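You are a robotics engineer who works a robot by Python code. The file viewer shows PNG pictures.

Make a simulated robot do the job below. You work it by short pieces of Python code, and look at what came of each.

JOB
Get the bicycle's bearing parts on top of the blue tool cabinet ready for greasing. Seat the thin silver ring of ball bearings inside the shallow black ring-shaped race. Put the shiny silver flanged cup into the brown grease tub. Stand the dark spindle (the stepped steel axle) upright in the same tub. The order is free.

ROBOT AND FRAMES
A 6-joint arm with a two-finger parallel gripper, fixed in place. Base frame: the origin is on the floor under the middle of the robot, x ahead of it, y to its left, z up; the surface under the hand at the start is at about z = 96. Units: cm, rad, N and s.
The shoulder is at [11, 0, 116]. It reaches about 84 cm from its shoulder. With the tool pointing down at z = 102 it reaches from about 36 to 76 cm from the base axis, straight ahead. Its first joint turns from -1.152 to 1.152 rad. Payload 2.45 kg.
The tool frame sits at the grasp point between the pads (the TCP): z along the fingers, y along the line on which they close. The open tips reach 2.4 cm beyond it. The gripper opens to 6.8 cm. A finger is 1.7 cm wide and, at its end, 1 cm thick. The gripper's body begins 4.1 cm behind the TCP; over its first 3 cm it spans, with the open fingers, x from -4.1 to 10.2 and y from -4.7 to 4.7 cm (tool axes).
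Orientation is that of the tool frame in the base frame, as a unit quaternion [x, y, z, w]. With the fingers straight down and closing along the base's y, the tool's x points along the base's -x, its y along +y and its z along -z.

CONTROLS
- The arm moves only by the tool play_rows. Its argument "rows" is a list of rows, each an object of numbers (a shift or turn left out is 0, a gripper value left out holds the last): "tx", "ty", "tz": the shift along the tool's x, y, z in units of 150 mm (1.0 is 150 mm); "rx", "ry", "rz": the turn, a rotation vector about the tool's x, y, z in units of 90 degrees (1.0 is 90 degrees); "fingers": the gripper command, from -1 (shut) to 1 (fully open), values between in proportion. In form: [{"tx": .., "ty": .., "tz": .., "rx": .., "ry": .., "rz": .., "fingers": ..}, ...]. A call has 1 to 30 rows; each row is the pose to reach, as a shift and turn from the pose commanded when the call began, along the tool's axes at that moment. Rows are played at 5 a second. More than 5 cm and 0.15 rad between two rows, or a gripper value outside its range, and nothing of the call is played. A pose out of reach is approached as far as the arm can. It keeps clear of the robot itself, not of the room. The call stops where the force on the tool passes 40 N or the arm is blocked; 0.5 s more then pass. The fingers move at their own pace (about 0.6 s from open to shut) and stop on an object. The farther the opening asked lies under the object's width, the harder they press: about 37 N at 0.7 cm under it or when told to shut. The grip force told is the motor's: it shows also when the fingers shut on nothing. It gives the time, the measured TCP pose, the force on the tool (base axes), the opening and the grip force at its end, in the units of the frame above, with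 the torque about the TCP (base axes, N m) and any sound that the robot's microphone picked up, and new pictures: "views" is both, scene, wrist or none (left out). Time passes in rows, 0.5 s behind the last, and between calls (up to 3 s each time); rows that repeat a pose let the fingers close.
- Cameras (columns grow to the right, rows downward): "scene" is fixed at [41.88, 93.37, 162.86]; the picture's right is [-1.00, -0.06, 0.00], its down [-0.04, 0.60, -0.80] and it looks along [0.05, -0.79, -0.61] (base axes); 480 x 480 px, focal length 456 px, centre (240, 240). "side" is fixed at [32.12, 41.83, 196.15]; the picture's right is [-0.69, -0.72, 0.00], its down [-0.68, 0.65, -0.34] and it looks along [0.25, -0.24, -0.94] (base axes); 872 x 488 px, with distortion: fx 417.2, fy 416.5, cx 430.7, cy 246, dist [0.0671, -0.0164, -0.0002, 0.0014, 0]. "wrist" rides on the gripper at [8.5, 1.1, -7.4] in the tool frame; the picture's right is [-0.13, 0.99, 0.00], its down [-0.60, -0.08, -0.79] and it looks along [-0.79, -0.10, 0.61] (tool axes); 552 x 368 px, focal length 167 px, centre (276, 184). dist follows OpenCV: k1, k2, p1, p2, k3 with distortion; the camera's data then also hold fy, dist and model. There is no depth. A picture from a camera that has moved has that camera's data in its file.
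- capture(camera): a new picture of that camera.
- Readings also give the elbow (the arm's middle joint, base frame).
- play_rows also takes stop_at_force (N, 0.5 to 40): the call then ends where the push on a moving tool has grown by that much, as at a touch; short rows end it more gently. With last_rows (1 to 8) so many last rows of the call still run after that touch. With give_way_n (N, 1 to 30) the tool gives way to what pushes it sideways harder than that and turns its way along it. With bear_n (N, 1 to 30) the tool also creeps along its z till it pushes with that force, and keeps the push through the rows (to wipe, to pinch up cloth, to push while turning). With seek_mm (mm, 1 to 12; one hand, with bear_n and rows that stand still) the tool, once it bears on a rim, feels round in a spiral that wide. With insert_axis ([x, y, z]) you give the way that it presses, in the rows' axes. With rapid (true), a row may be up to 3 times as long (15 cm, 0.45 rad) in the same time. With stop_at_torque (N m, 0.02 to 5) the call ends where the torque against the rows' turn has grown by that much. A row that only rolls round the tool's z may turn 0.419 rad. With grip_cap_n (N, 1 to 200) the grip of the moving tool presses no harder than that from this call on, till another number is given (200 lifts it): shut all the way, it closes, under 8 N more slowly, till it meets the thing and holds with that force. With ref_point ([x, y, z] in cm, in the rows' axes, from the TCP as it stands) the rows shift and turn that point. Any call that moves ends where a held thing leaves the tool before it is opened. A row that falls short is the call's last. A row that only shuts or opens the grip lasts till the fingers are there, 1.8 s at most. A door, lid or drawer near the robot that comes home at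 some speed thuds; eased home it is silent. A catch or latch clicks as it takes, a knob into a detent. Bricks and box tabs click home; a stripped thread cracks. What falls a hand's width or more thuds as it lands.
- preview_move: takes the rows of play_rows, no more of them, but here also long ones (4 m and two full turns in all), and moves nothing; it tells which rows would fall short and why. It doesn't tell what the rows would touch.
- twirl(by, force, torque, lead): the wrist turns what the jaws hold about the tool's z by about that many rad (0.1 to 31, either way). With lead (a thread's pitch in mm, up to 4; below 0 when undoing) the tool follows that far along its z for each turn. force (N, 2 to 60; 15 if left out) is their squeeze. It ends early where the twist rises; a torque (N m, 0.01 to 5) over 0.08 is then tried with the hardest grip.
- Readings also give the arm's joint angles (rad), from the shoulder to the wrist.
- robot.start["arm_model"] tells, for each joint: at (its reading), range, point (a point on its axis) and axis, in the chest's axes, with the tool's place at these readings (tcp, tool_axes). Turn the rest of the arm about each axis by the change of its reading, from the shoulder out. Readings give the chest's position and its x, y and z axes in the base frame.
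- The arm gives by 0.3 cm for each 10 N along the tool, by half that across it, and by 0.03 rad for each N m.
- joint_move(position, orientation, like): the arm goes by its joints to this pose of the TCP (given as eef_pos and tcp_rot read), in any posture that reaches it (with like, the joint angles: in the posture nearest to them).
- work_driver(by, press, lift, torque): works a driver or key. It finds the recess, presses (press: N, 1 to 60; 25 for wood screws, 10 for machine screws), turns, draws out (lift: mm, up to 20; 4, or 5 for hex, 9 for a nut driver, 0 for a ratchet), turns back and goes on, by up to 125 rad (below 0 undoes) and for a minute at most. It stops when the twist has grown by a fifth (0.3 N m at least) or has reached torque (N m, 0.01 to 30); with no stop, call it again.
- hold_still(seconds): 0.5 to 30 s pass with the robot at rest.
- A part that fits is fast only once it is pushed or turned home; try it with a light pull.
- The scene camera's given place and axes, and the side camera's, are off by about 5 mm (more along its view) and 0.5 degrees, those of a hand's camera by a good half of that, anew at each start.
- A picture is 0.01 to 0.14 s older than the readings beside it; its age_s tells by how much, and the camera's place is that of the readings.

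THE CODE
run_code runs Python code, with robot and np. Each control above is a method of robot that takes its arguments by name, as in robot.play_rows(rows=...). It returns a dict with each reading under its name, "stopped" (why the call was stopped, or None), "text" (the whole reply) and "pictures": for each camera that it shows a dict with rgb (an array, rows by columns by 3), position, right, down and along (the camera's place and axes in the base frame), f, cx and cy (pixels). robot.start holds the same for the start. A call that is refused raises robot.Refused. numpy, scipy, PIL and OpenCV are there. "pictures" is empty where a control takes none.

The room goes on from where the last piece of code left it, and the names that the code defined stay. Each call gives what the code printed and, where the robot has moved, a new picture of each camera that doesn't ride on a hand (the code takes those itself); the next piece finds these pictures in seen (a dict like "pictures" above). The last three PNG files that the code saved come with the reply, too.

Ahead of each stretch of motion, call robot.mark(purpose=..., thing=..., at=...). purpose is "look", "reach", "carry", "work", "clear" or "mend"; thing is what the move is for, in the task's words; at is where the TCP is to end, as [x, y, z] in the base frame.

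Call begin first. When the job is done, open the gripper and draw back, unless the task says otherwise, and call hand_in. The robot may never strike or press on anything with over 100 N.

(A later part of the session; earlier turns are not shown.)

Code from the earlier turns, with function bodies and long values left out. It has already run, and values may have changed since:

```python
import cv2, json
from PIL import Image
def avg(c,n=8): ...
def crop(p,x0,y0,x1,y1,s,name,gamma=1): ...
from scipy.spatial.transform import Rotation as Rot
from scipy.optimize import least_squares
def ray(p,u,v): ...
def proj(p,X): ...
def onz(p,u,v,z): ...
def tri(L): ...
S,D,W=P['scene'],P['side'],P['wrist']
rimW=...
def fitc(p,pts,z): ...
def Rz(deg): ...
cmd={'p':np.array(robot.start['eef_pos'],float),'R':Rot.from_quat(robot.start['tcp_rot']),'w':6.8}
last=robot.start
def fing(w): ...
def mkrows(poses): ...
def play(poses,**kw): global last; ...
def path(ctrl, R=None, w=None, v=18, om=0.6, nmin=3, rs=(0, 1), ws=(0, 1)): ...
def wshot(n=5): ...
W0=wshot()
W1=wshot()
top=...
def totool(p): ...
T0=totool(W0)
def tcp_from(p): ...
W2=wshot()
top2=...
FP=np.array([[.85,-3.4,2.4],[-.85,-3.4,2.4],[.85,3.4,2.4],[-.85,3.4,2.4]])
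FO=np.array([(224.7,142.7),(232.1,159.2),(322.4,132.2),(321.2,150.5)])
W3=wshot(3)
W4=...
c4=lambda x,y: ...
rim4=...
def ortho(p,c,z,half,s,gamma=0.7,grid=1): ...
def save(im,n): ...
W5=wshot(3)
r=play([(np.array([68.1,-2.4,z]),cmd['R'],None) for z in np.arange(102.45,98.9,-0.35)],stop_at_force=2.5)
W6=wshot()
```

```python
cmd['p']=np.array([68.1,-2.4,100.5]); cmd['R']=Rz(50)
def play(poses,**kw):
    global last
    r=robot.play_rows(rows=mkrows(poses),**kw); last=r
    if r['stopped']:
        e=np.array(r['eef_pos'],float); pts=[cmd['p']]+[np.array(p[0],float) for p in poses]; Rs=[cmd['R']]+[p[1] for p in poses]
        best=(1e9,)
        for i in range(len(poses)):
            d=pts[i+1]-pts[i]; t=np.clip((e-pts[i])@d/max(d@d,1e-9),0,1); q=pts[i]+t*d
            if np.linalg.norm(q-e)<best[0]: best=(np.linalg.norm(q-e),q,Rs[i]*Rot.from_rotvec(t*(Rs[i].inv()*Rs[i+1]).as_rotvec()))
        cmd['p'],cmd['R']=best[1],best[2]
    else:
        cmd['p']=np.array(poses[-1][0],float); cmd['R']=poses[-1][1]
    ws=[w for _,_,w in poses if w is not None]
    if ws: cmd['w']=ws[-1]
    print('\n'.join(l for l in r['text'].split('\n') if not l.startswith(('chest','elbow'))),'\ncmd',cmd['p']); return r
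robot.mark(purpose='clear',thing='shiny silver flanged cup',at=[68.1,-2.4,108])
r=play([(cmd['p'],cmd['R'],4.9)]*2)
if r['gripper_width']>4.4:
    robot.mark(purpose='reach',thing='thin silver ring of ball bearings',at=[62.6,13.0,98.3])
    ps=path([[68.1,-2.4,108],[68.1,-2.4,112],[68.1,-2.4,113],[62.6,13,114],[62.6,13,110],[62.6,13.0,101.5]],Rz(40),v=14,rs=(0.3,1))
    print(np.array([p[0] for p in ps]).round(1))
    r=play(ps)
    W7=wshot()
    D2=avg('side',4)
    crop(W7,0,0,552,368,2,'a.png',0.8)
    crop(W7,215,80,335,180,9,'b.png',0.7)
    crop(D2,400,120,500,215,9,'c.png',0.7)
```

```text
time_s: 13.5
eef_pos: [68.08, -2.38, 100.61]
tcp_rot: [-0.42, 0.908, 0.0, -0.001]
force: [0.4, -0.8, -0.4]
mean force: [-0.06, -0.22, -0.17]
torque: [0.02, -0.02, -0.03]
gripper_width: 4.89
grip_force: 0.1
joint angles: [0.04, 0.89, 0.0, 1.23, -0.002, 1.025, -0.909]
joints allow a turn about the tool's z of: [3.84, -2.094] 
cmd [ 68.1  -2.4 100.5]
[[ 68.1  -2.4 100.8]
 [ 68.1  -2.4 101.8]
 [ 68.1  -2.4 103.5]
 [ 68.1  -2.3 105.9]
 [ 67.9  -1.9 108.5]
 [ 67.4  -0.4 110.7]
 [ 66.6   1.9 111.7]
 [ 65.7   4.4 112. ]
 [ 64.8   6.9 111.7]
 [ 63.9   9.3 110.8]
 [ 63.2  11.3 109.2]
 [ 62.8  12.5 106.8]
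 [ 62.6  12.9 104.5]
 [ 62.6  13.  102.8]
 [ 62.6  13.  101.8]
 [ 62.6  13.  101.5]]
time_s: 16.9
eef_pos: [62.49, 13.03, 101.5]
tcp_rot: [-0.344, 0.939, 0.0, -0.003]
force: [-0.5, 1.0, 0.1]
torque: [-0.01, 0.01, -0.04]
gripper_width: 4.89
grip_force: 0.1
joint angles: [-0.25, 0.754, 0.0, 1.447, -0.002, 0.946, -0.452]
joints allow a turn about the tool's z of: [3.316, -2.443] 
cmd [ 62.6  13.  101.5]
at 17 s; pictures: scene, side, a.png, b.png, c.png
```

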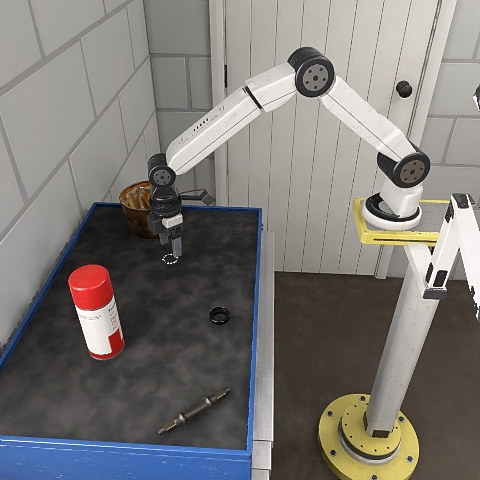

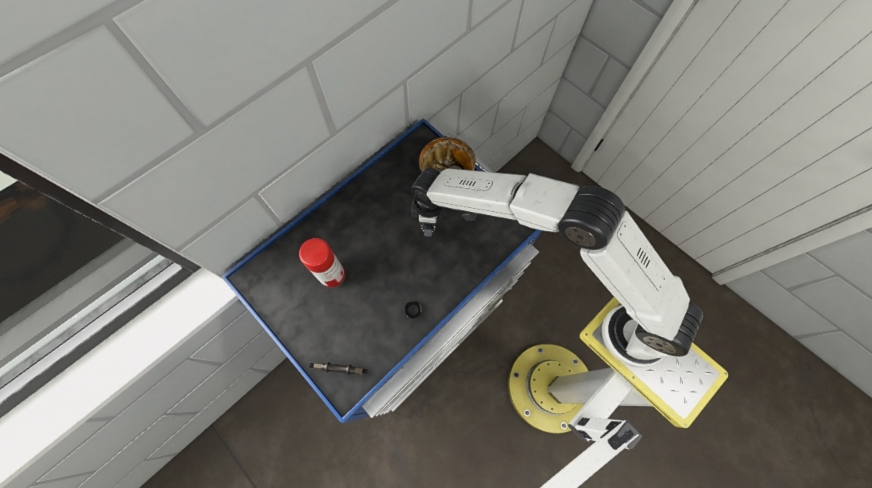

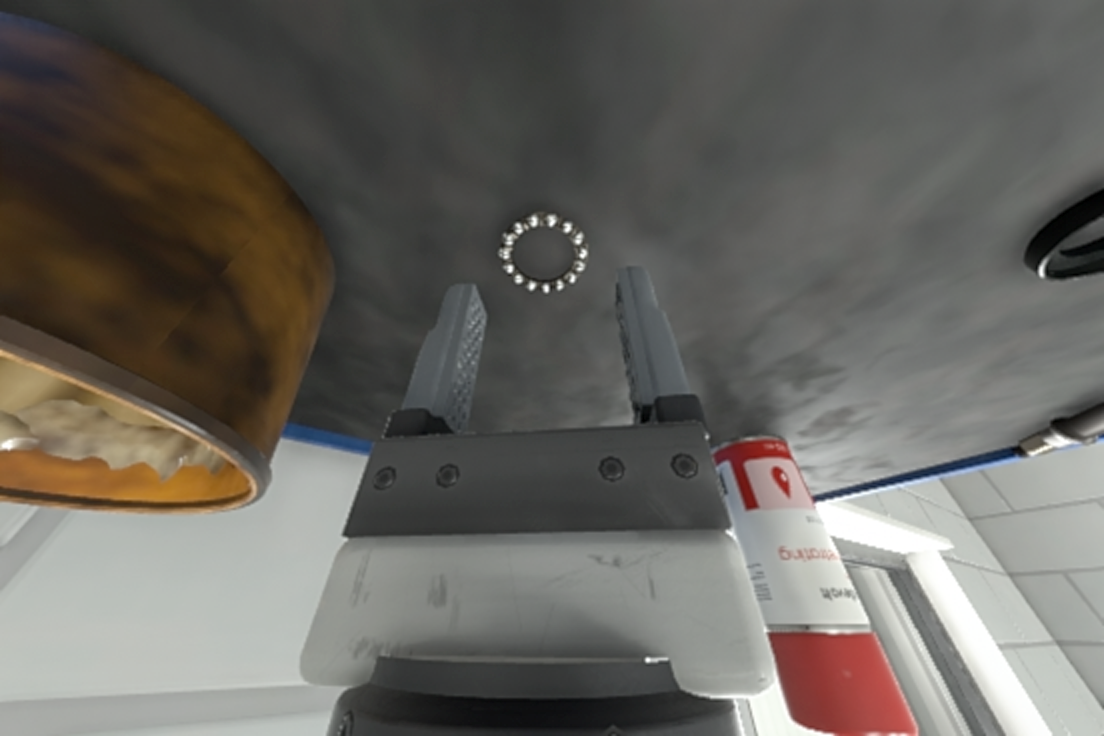

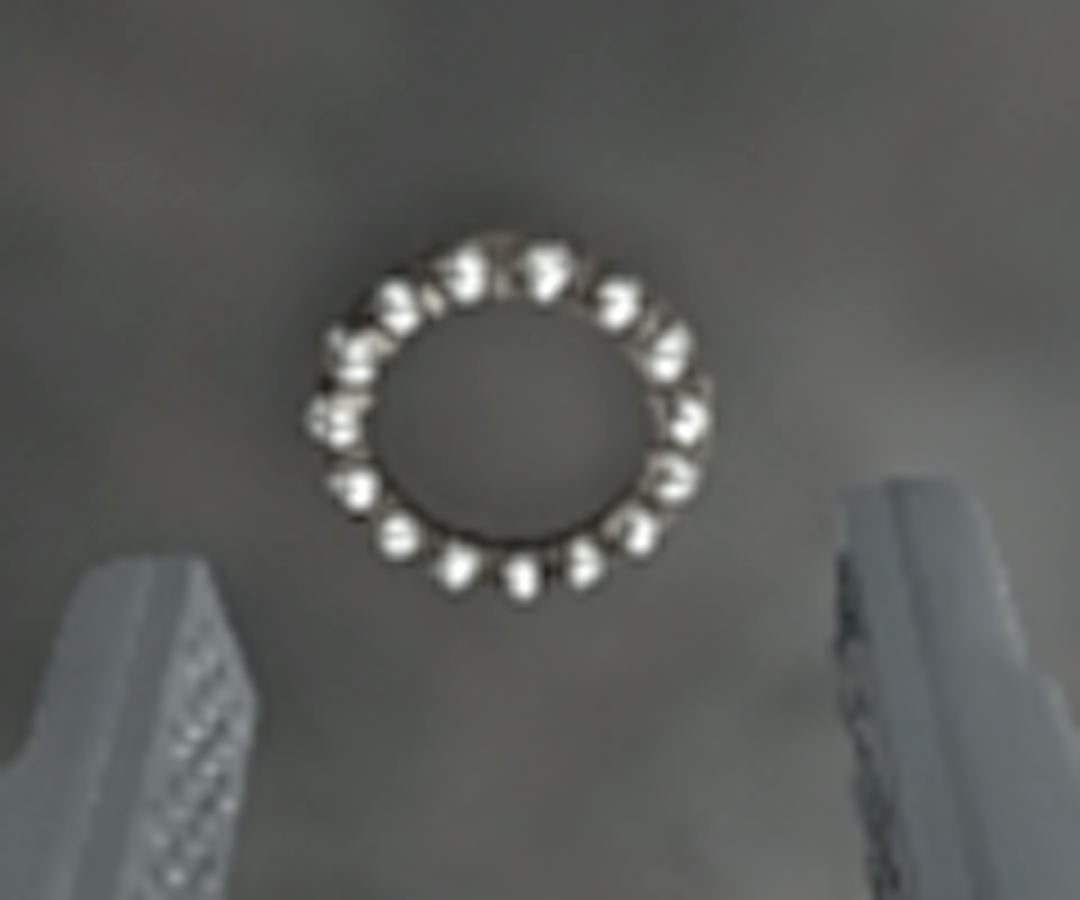

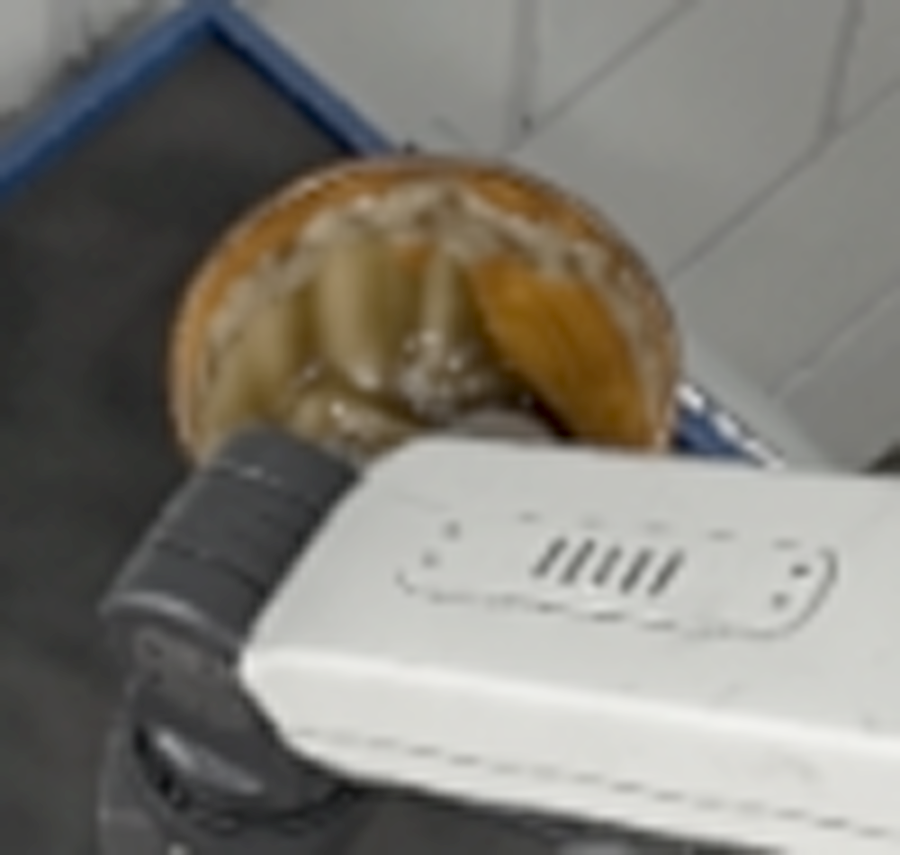

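```python
balls7=[(215+x/9,80+y/9) for x,y in [(465,272),(546,271),(618,302),(668,352),(686,420),(673,479),(636,530),(583,563),(521,575),(458,567),(398,536),(355,488),(335,422),(353,358),(396,306)]]
balls1=[(280+x/20,175+y/20) for x,y in [(445,203),(533,190),(612,222),(672,262),(684,320),(665,368),(607,412),(537,440),(452,453),(372,442),(307,420),(266,380),(256,328),(285,277),(360,232)]]
rim5=[(150+x/4,50+y/4) for x,y in [(88,600),(115,535),(200,470),(330,418),(500,392),(650,395),(800,425),(920,480),(985,550),(985,630),(930,700),(115,690)]]
def adj(p,a,d=np.zeros(6)):
    t,R=tcp_from(p); t=t+d[:3]; R=Rot.from_rotvec(d[3:])*R
    dR=Rot.from_rotvec(a[3:6]); q=dict(p)
    q['position']=t+R.apply(T0['position']+a[:3])
    for k in ['right','down','along']: q[k]=R.apply(dR.apply(T0[k]))
    return q
def Tadj(a):
    q=dict(T0); q['position']=T0['position']+a[:3]
    for k in ['right','down','along']: q[k]=Rot.from_rotvec(a[3:6]).apply(T0[k])
    return q
def cres(p,pts,c):
    Q=np.array([onz(p,u,v,c[2]) for u,v in pts]); d=Q[:,:2]-c[:2]; n=np.linalg.norm(d,axis=1)
    Qc=Q.copy(); Qc[:,:2]=c[:2]+d/n[:,None]*c[3]
    a=proj(p,Qc); tq=Qc.copy(); tq[:,0]-=d[:,1]*.01; tq[:,1]+=d[:,0]*.01
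    tg=proj(p,tq)-a; tg/=np.linalg.norm(tg,axis=1)[:,None]; e=np.array(pts)-a
    return e[:,0]*tg[:,1]-e[:,1]*tg[:,0]
views=[W0,W1,W2,W4,W5,W7]
def res(x):
    a=x[:6]; ring=x[6:10]; cup=x[10:14]; rim=x[14:18]; fg=x[18:21]; d=x[21:].reshape(-1,6)
    V=[adj(p,a,dd) for p,dd in zip(views,d)]
    F=FP.copy(); F[:,0]=np.sign(F[:,0])*fg[0]; F[:,1]=np.sign(F[:,1])*fg[1]; F[:,2]=fg[2]
    o=[a[:3]/0.25,a[3:]/0.005,(d[:,:3]/0.08).ravel(),(d[:,3:]/0.003).ravel(),(fg-[.85,3.4,2.4])/[.03,.04,.05],
       ((proj(Tadj(a),F)-FO)/0.5).ravel(),
       cres(V[5],balls7,ring)/0.7,cres(V[1],balls1,ring)/0.7,(proj(V[0],ring[:3])[0]-[331,98])/0.5,(proj(V[3],ring[:3])[0]-[370.3,116.7])/0.7,
       cres(V[1],top,cup)/0.7,cres(V[2],top2,cup)/0.7,cres(V[0],rimW,rim)/0.7,cres(V[3],rim4,rim)/0.7,cres(V[4],rim5,rim)/1.5]
    return np.concatenate(o)
x0=np.r_[np.zeros(6),62.6,13,96.1,1.6,50.3,-.3,97.5,1.95,70,0,104.4,7.1,.85,3.4,2.4,np.zeros(36)]
sol=least_squares(res,x0); x=sol.x; A=x[:6]
print(sol.cost,A,'ring',x[6:10],'cup',x[10:14],'rim',x[14:18],x[18:21]); print(x[21:].reshape(-1,6))
print(np.sqrt(np.diag(np.linalg.inv(sol.jac.T@sol.jac)))[:18])
print(tcp_from(W7)[0]); 
for z in (96,96.2,96.4): print(z,fitc(adj(W7,A),balls7,z))
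save(ortho(adj(W7,A),(62.6,13),x[8],3,150),'a.png')
save(np.hstack([ortho(p,(49.5,31),96.7,3.5,70,0.55) for p in (adj(W1,A),adj(W4,A),S)]),'b.png')
```

```text
14.944130793386455 [-0.38   0.126  0.132  0.004 -0.    -0.001] ring [62.8   12.995 96.247  1.652] cup [50.77  -0.182 97.195  1.999] rim [ 69.759  -0.113 105.171   6.873] [0.822 3.429 2.395]
[[-0.01   0.006  0.002 -0.     0.     0.   ]
 [ 0.115 -0.083  0.043 -0.002 -0.     0.   ]
 [-0.11   0.037 -0.062  0.    -0.     0.   ]
 [ 0.032 -0.028 -0.035 -0.002 -0.001  0.   ]
 [-0.058  0.003  0.006  0.001  0.     0.   ]
 [ 0.032  0.065  0.045  0.001 -0.     0.   ]]
[0.084 0.05  0.105 0.003 0.003 0.003 0.115 0.081 0.16  0.023 0.14  0.068
 0.182 0.027 0.098 0.08  0.131 0.051]
[ 62.349  12.888 101.46 ]
96 (array([62.88 , 12.987,  1.676]), np.float64(0.010611685147277991))
96.2 (array([62.765, 12.92 ,  1.65 ]), np.float64(0.0104450496825704))
96.4 (array([62.65 , 12.853,  1.623]), np.float64(0.010278414217861688))
at 17 s; pictures: a.png, b.png
```

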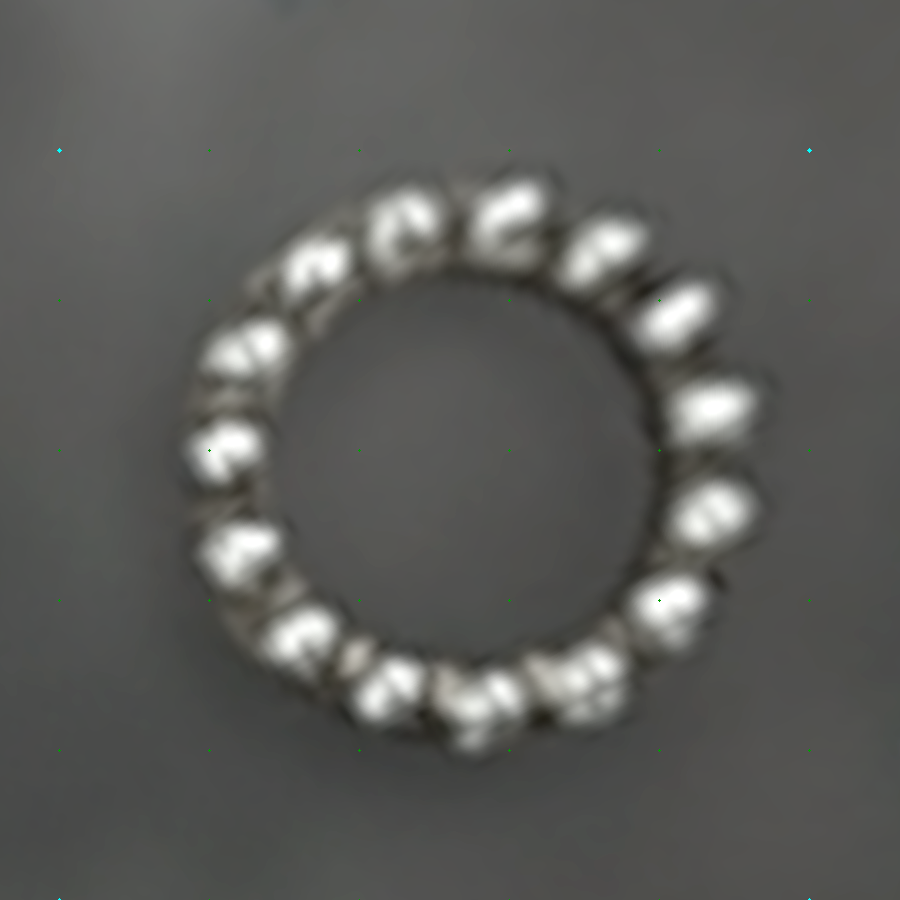

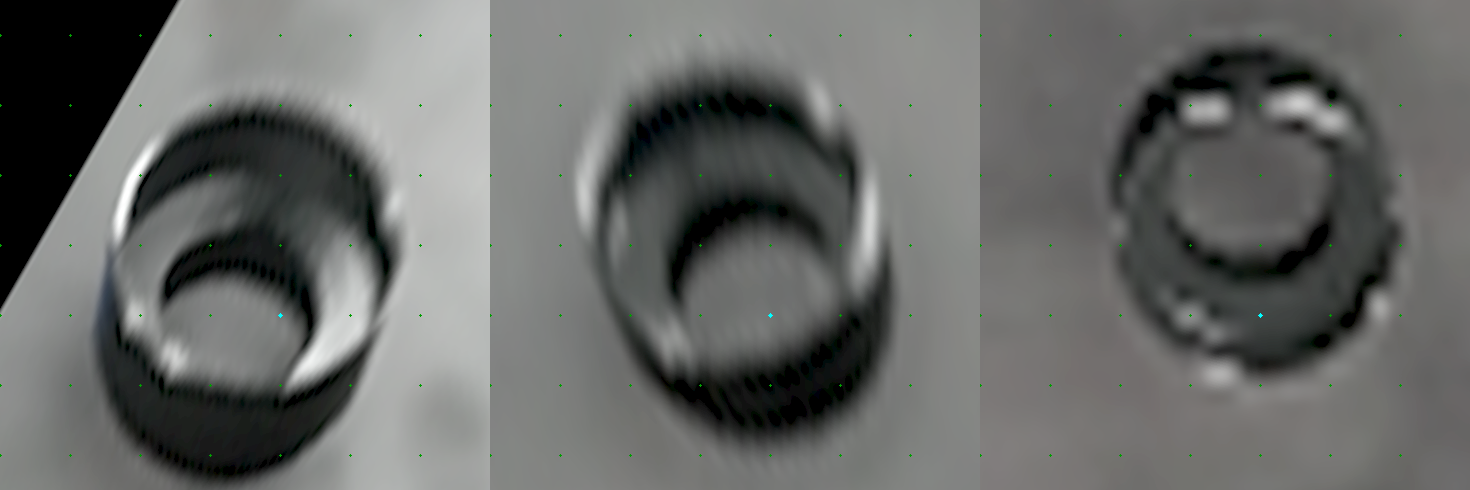

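```python
robot.mark(purpose='reach',thing='thin silver ring of ball bearings',at=[62.9,13.0,98.3])
zs=[101.0,100.5,100.0,99.5,99.1,98.8,98.6,98.45,98.3,98.15,98.0,97.85,97.7]
r=play([(np.array([62.6+0.35*min(1,(i+1)/3),13.02,z]),cmd['R'],None) for i,z in enumerate(zs)],stop_at_force=2.5)
W8=wshot(); print(tcp_from(W8)[0])
crop(W8,215,100,335,200,9,'a.png',0.7)
```

```text
time_s: 19.8
eef_pos: [62.8, 13.11, 98.48]
tcp_rot: [-0.344, 0.939, 0.0, -0.003]
force: [-0.4, -0.7, 0.4]
torque: [-0.01, -0.01, -0.04]
gripper_width: 4.89
grip_force: 0.0
joint angles: [-0.246, 0.819, 0.0, 1.435, -0.002, 0.894, -0.456]
joints allow a turn about the tool's z of: [3.316, -2.443]
stopped in row 12: the force on the tool changed by as much as was asked; the commanded pose now lies on the row's line, as far along as the tool got 
cmd [62.95 13.02 98.48]
[62.784 12.767 98.35 ]
at 20 s; pictures: scene, side, a.png
```

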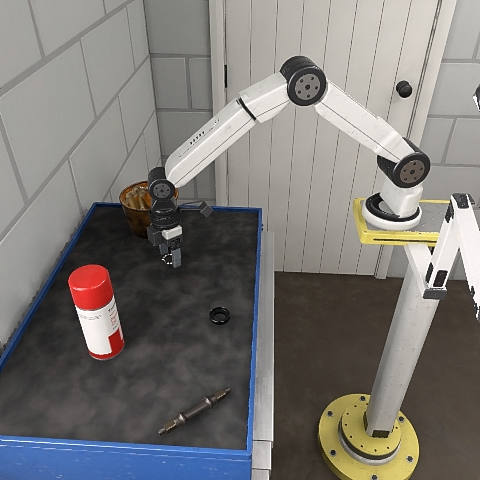

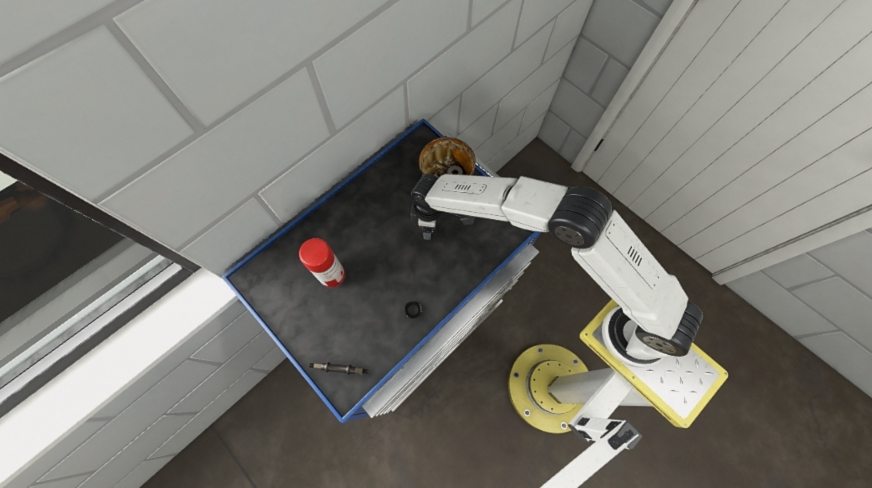

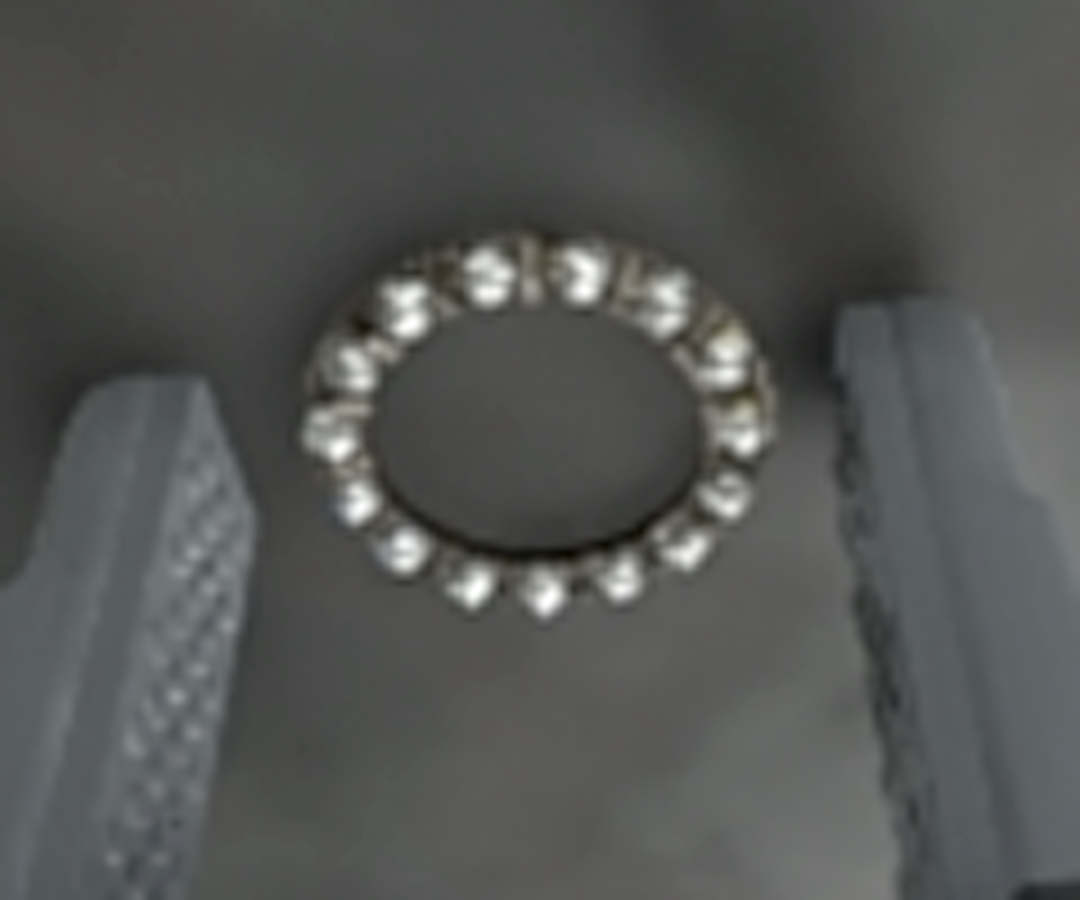

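```python
TA=Tadj(A)
balls8=[(215+x/9,100+y/9) for x,y in [(489,274),(581,273),(666,302),(724,358),(738,426),(725,494),(684,546),(619,579),(544,591),(469,583),(403,549),(355,498),(331,435),(349,367),(405,308)]]
for z in (2.0,2.1,2.2): print(z,fitc(TA,balls8,z))
robot.mark(purpose='reach',thing='thin silver ring of ball bearings',at=[62.95,13.0,98.55])
r=play([(cmd['p']+[0,0,0.1],cmd['R'],3.0)]*5,grip_cap_n=14)
W9=wshot(); print(tcp_from(W9)[0])
crop(W9,215,100,335,200,9,'a.png',0.7)
```

```text
2.0 (array([0.049, 0.081, 1.625]), np.float64(0.01905649878580051))
2.1 (array([-0.036,  0.069,  1.643]), np.float64(0.01926278542079265))
2.2 (array([-0.122,  0.056,  1.661]), np.float64(0.019469072055784614))
time_s: 22.3
eef_pos: [62.9, 12.95, 98.45]
tcp_rot: [-0.344, 0.939, -0.001, -0.003]
force: [0.9, -0.2, -0.2]
mean force: [0.16, 0.21, 0.04]
torque: [-0.02, 0.0, 0.0]
gripper_width: 3.62
grip_force: 10.9
joint angles: [-0.246, 0.82, 0.0, 1.431, -0.002, 0.897, -0.454]
joints allow a turn about the tool's z of: [3.316, -2.443] 
cmd [62.95 13.02 98.58]
[62.832 12.809 98.442]
at 22 s; pictures: scene, side, a.png
```

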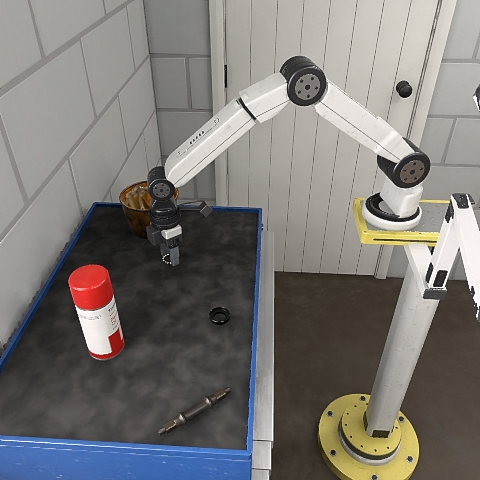

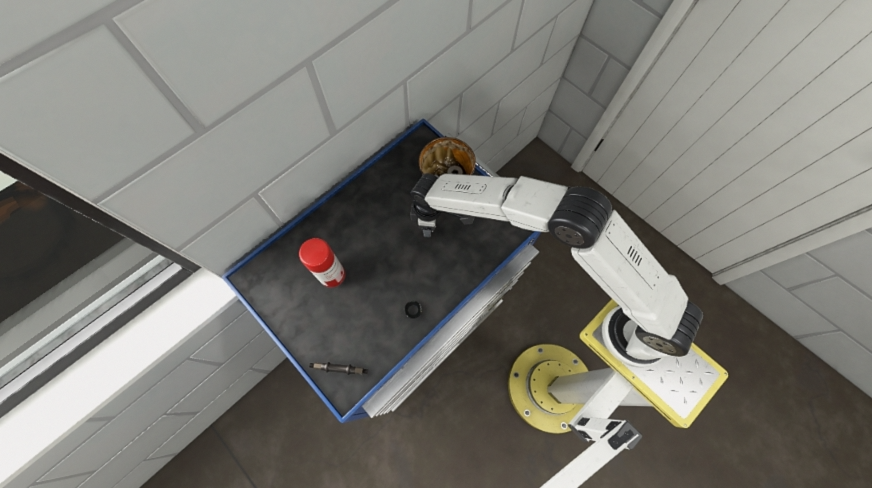

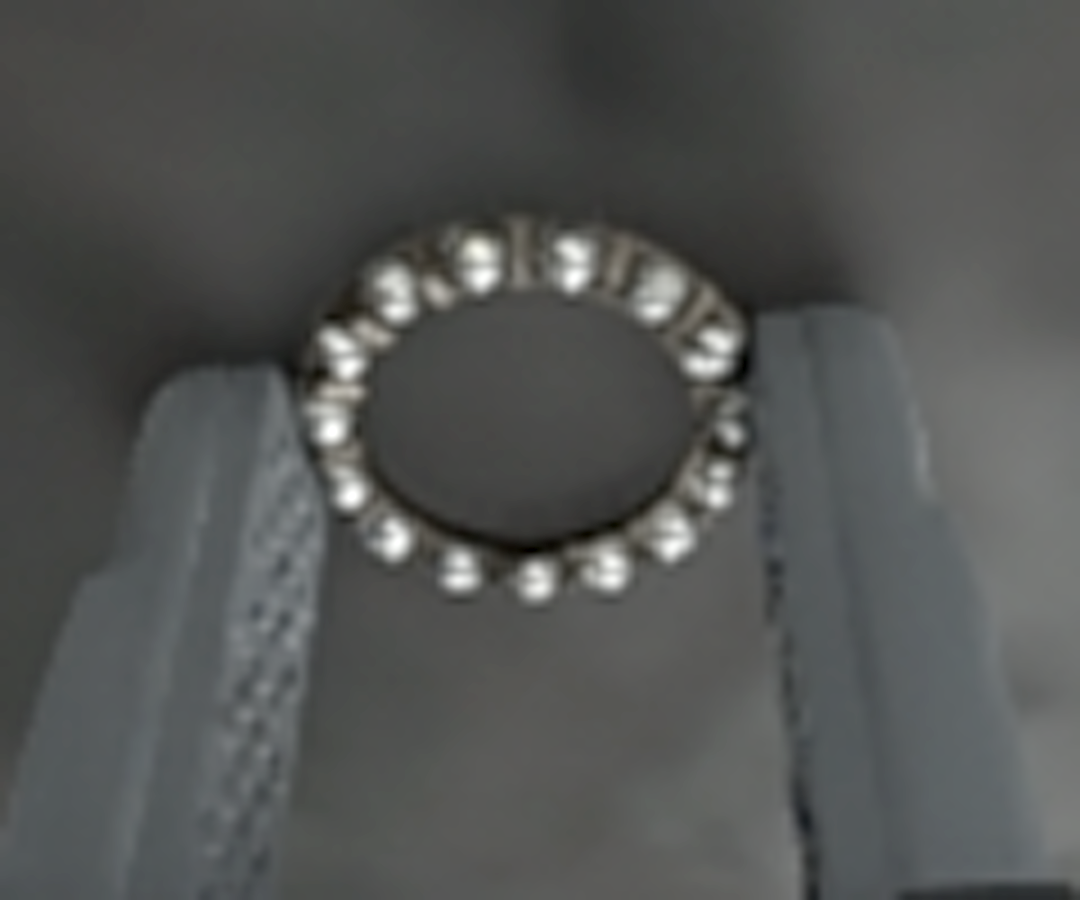

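```python
robot.mark(purpose='carry',thing='thin silver ring of ball bearings',at=[49.7,31.1,99.4])
r=play(path([[62.95,13.0,104],[58,20,106],[49.7,31.1,107],[49.7,31.1,102]],Rz(40),v=13))
W10=wshot(8); print(tcp_from(W10)[0])
crop(W10,0,0,552,368,2,'a.png',0.8)
crop(W10,230,95,320,180,12,'b.png',0.6)
```

```text
time_s: 25.6
eef_pos: [49.76, 31.22, 101.89]
tcp_rot: [-0.343, 0.939, 0.0, -0.002]
force: [0.4, 0.9, 0.0]
torque: [0.03, 0.03, -0.01]
gripper_width: 3.62
grip_force: 11.1
joint angles: [-0.677, 0.654, 0.0, 1.613, 0.002, 0.878, -0.024]
joints allow a turn about the tool's z of: [2.967, -2.967] 
cmd [ 49.7  31.1 102. ]
[ 49.682  31.063 101.798]
at 26 s; pictures: scene, side, a.png, b.png
```

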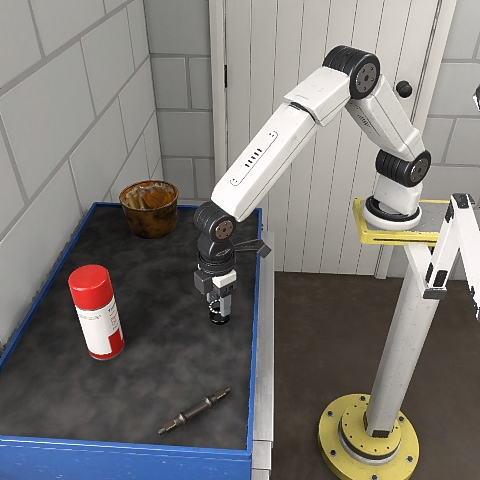

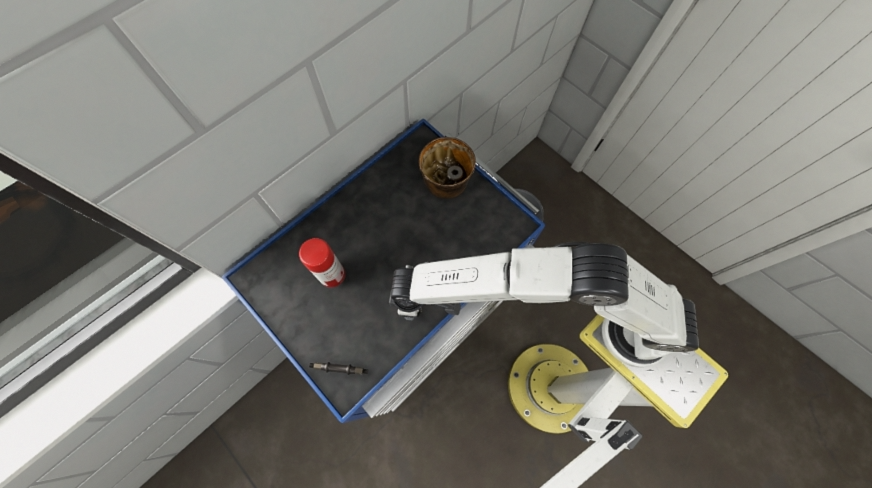

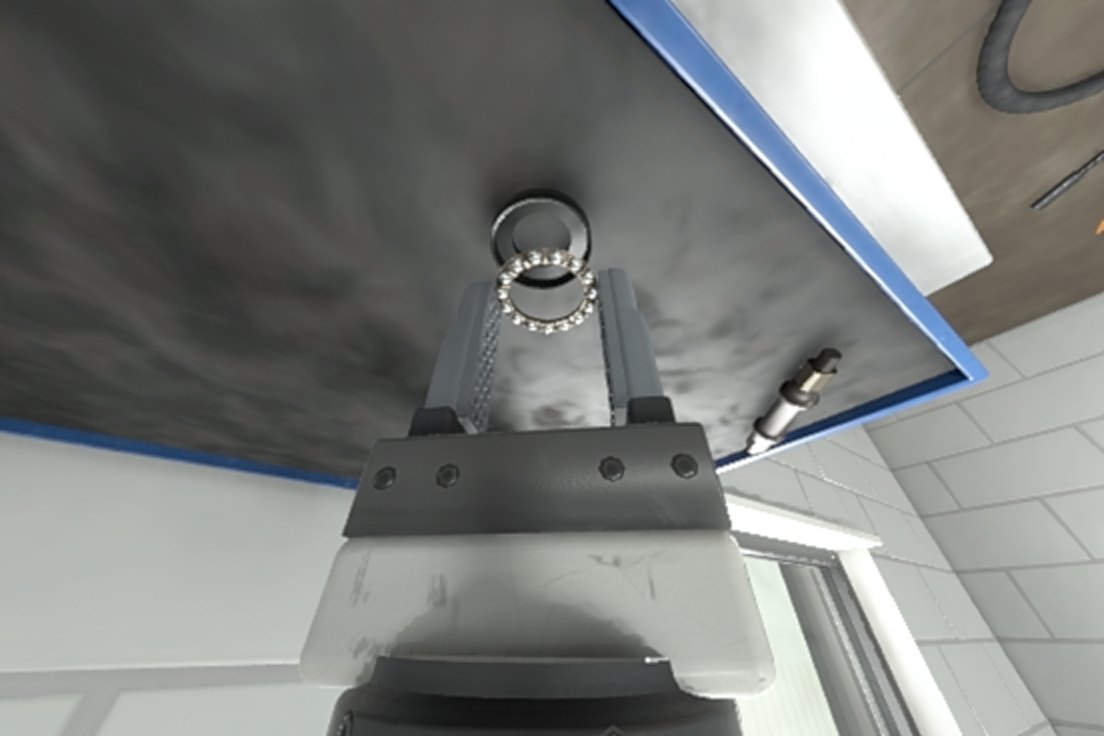

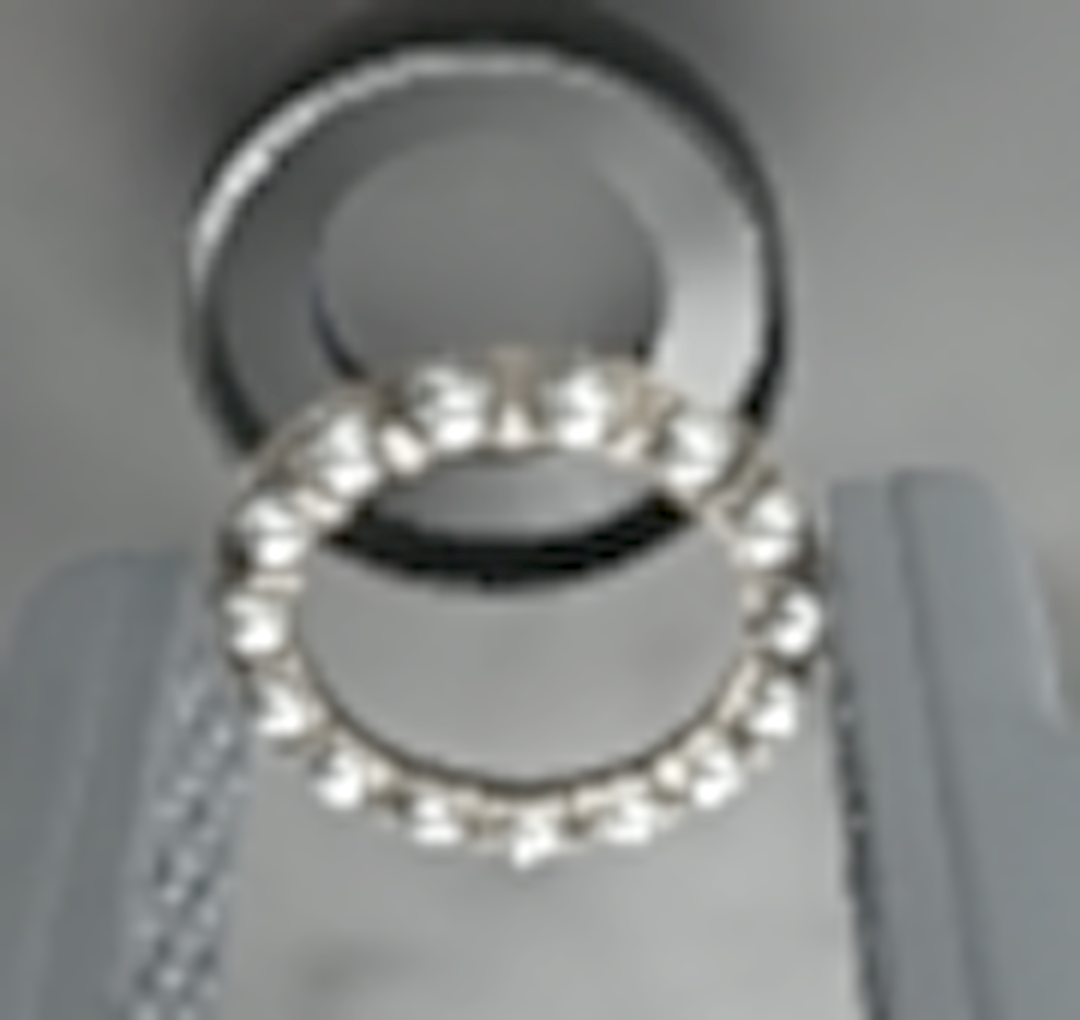

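```python
c10=lambda x,y:(230+x/12,95+y/12)
balls10=[c10(*a) for a in [(450,408),(580,405),(693,450),(768,527),(790,621),(768,710),(713,777),(627,820),(533,835),(433,824),(342,782),(280,712),(257,626),(273,532),(345,453)]]
balls9=[(215+x/9,100+y/9) for x,y in [(478,262),(572,260),(657,293),(712,350),(730,422),(714,487),(672,537),(607,571),(537,580),(460,571),(391,538),(348,489),(329,422),(342,352),(394,294)]]
for z in (2.1,2.2): print(z,fitc(TA,balls10,z),fitc(TA,balls9,z))
rtop=[c10(*a) for a in [(200,265),(240,180),(310,115),(400,70),(490,60),(590,78),(680,135),(745,220),(770,320),(750,425),(650,545),(560,585),(480,590),(380,570),(240,460),(200,360)]]
rbot=[c10(*a) for a in [(330,55),(420,12),(500,0),(600,18),(690,75),(755,160)]]
V=adj(W10,A)
for z in (96.7,96.9,97.0,97.1): print(z,fitc(V,rtop,z))
print(fitc(V,rbot,96.0), [onz(V,*b,96.0) for b in rbot])
def circ(c,r,z,n=72):
    t=np.linspace(0,2*np.pi,n,endpoint=False); return np.stack([c[0]+r*np.cos(t),c[1]+r*np.sin(t),np.full(n,z)],1)
def over(p,x0,y0,x1,y1,s,sets,gamma=0.6):
    im=cv2.resize(np.ascontiguousarray(p['rgb'][y0:y1,x0:x1]),None,fx=s,fy=s,interpolation=cv2.INTER_CUBIC)
    im=(255*(im/255.)**gamma).astype(np.uint8)
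    for X,col in sets:
        for u,v in proj(p,X): cv2.circle(im,(int((u-x0)*s),int((v-y0)*s)),2,col,-1)
    return im
f=fitc(V,rtop,96.95)[0]
save(over(V,235,85,310,155,14,[(circ(f,f[2],96.95),(255,0,0)),(circ(f,f[2]+.07,96.0),(0,255,0))]),'a.png')
save(over(adj(W1,A),465,105,552,165,12,[(circ(f,f[2],96.95),(255,0,0)),(circ(f,f[2]+.07,96.0),(0,255,0))]),'b.png')
```

```text
2.1 (array([ 0.085, -0.003,  1.627]), np.float64(0.02323054037926312)) (array([0.086, 0.015, 1.624]), np.float64(0.01906784078329878))
2.2 (array([ 0.001, -0.016,  1.644]), np.float64(0.0234793180040564)) (array([0.002, 0.002, 1.641]), np.float64(0.0192720397413326))
96.7 (array([49.792, 30.767,  1.996]), np.float64(0.02593889966153186))
96.9 (array([49.679, 30.704,  1.964]), np.float64(0.02551842898623962))
97.0 (array([49.622, 30.672,  1.947]), np.float64(0.025308193648593085))
97.1 (array([49.566, 30.641,  1.931]), np.float64(0.02509795831094711))
(array([49.601, 30.789,  1.907]), np.float64(0.005528852938323438)) [array([48.87 , 29.027, 96.   ]), array([48.323, 29.38 , 96.   ]), array([47.986, 29.766, 96.   ]), array([47.737, 30.356, 96.   ]), array([47.721, 31.046, 96.   ]), array([47.946, 31.745, 96.   ])]
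at 26 s; pictures: a.png, b.png
```

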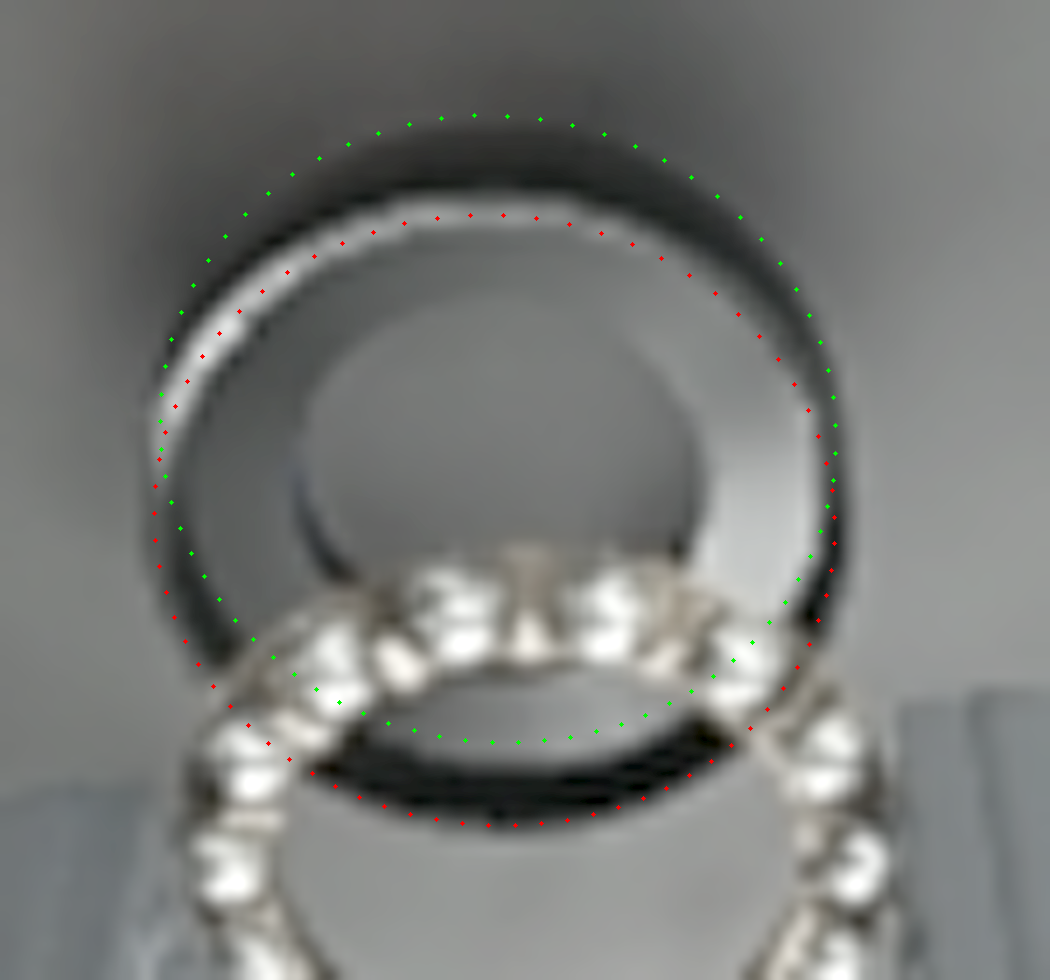

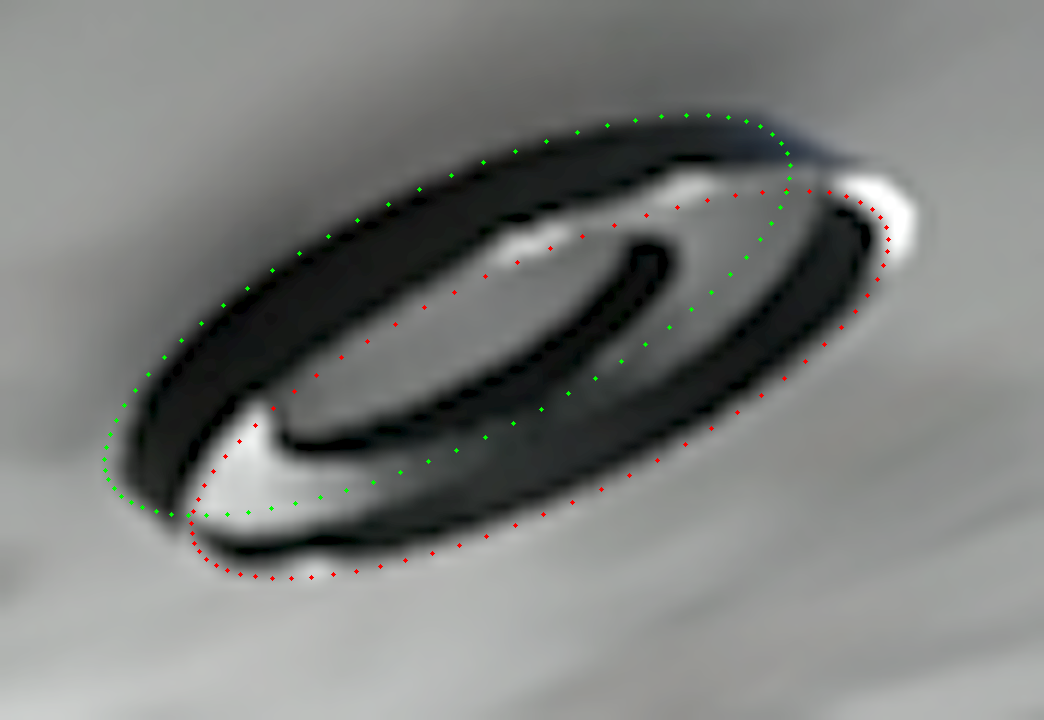

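```python
robot.mark(purpose='carry',thing='thin silver ring of ball bearings',at=[49.8,30.82,99.3])
r=play(path([[49.8,30.82,101],[49.8,30.82,99.65]],v=3.5))
W11=wshot(8); print(tcp_from(W11)[0])
V=adj(W11,A)
crop(W11,232,110,316,178,13,'a.png',0.6)
t11=tcp_from(W11)[0]; zt=t11[2]-96.8
q=dict(TA); q['rgb']=W11['rgb']
save(over(q,232,110,316,178,13,[(circ((0.03,0),2.05,zt),(255,0,0)),(circ((0.03,0),2.05,zt+0.8),(0,255,0))]),'b.png')
```

```text
time_s: 27.5
eef_pos: [49.78, 30.9, 99.5]
tcp_rot: [-0.343, 0.939, 0.0, -0.002]
force: [-0.1, 0.4, 0.2]
torque: [-0.01, 0.0, 0.01]
gripper_width: 3.62
grip_force: 11.4
joint angles: [-0.672, 0.695, 0.0, 1.623, 0.002, 0.826, -0.03]
joints allow a turn about the tool's z of: [2.967, -2.967] 
cmd [49.8  30.82 99.65]
[49.721 30.77  99.454]
at 28 s; pictures: scene, side, a.png, b.png
```

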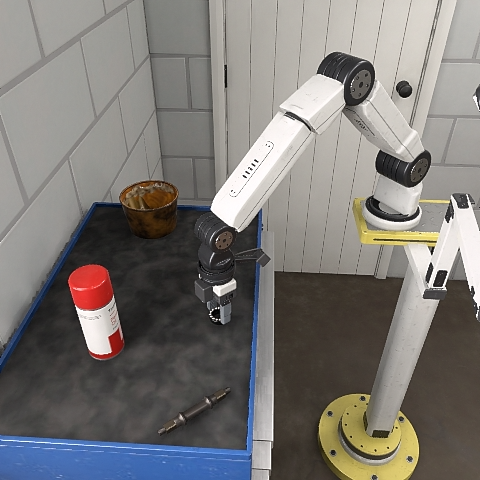

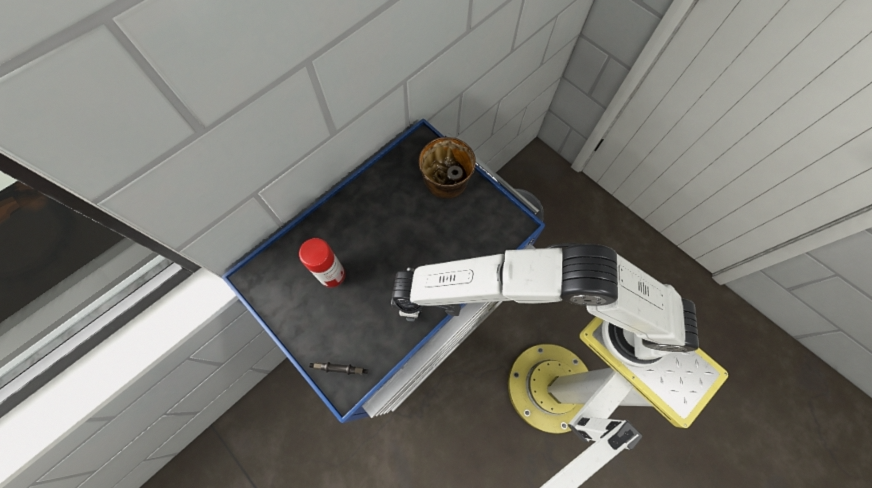

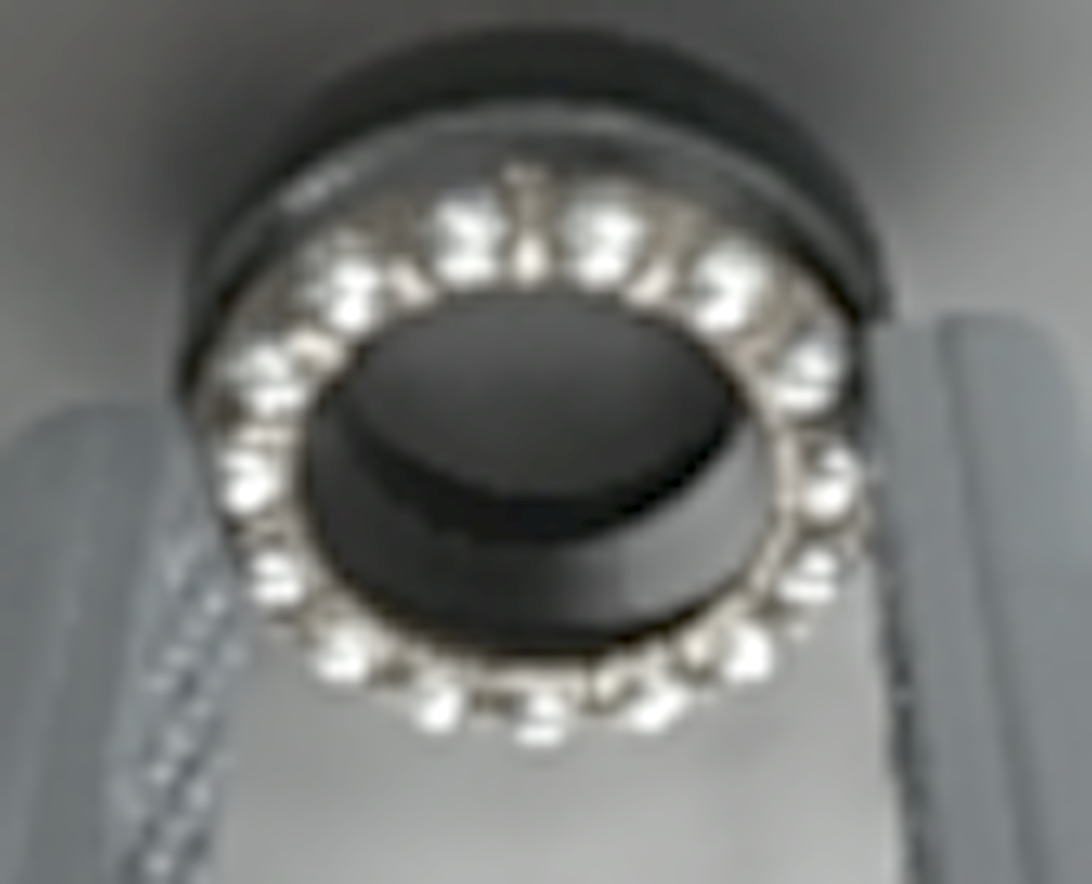

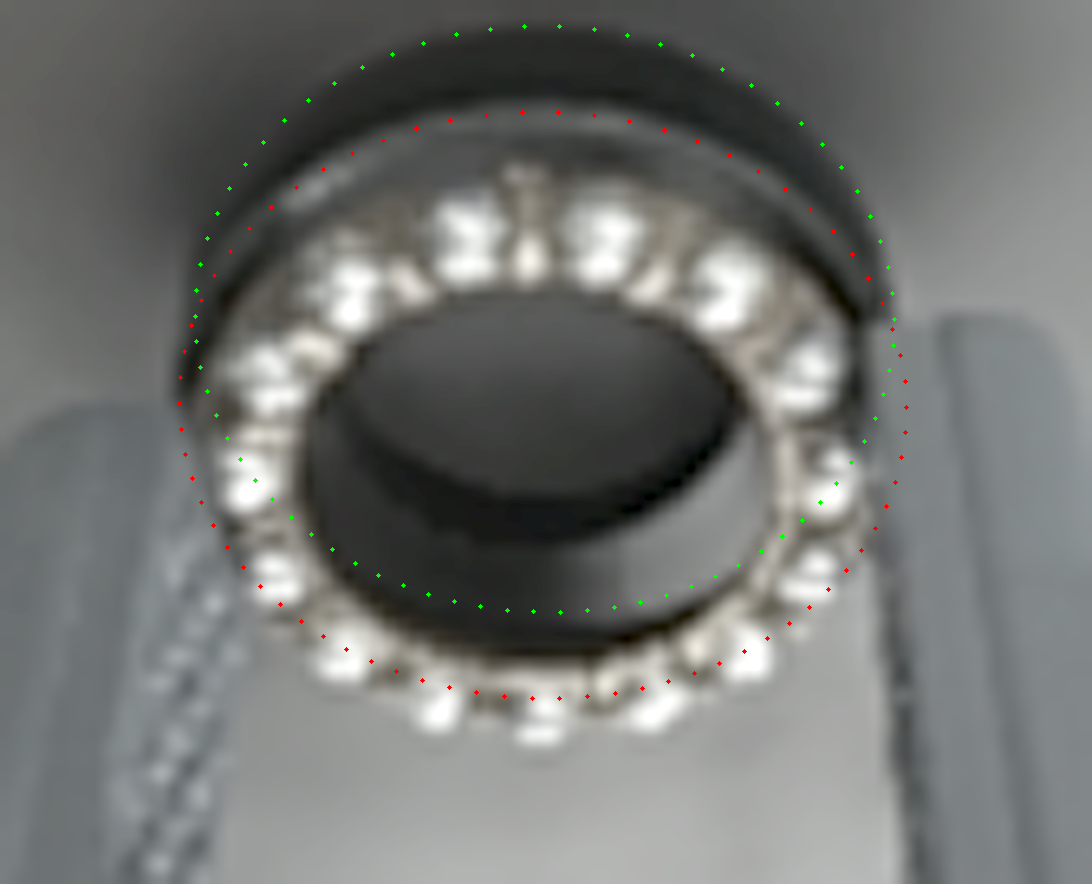

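```python
r=play([(np.array([49.81,30.78,z]),cmd['R'],None) for z in np.arange(99.56,98.85,-0.08)],stop_at_force=2.0)
W12=wshot(8); t12=tcp_from(W12)[0]; print(t12); zt=t12[2]-96.8
q=dict(TA); q['rgb']=W12['rgb']
save(over(q,232,110,316,178,13,[(circ((0.03,0),2.05,zt),(255,0,0)),(circ((0.03,0),2.05,zt+0.8),(0,255,0))]),'b.png')
```

```text
time_s: 28.6
eef_pos: [49.8, 30.83, 99.54]
tcp_rot: [-0.343, 0.939, -0.001, -0.001]
force: [0.4, 0.0, 0.4]
torque: [-0.02, 0.04, -0.01]
gripper_width: 3.62
grip_force: 10.8
joint angles: [-0.67, 0.696, 0.0, 1.623, 0.002, 0.826, -0.031]
joints allow a turn about the tool's z of: [2.967, -2.967]
stopped in row 3: the force on the tool changed by as much as was asked; the commanded pose now lies on the row's line, as far along as the tool got 
cmd [49.81 30.78 99.54]
[49.787 30.664 99.367]
at 29 s; pictures: scene, side, b.png
```

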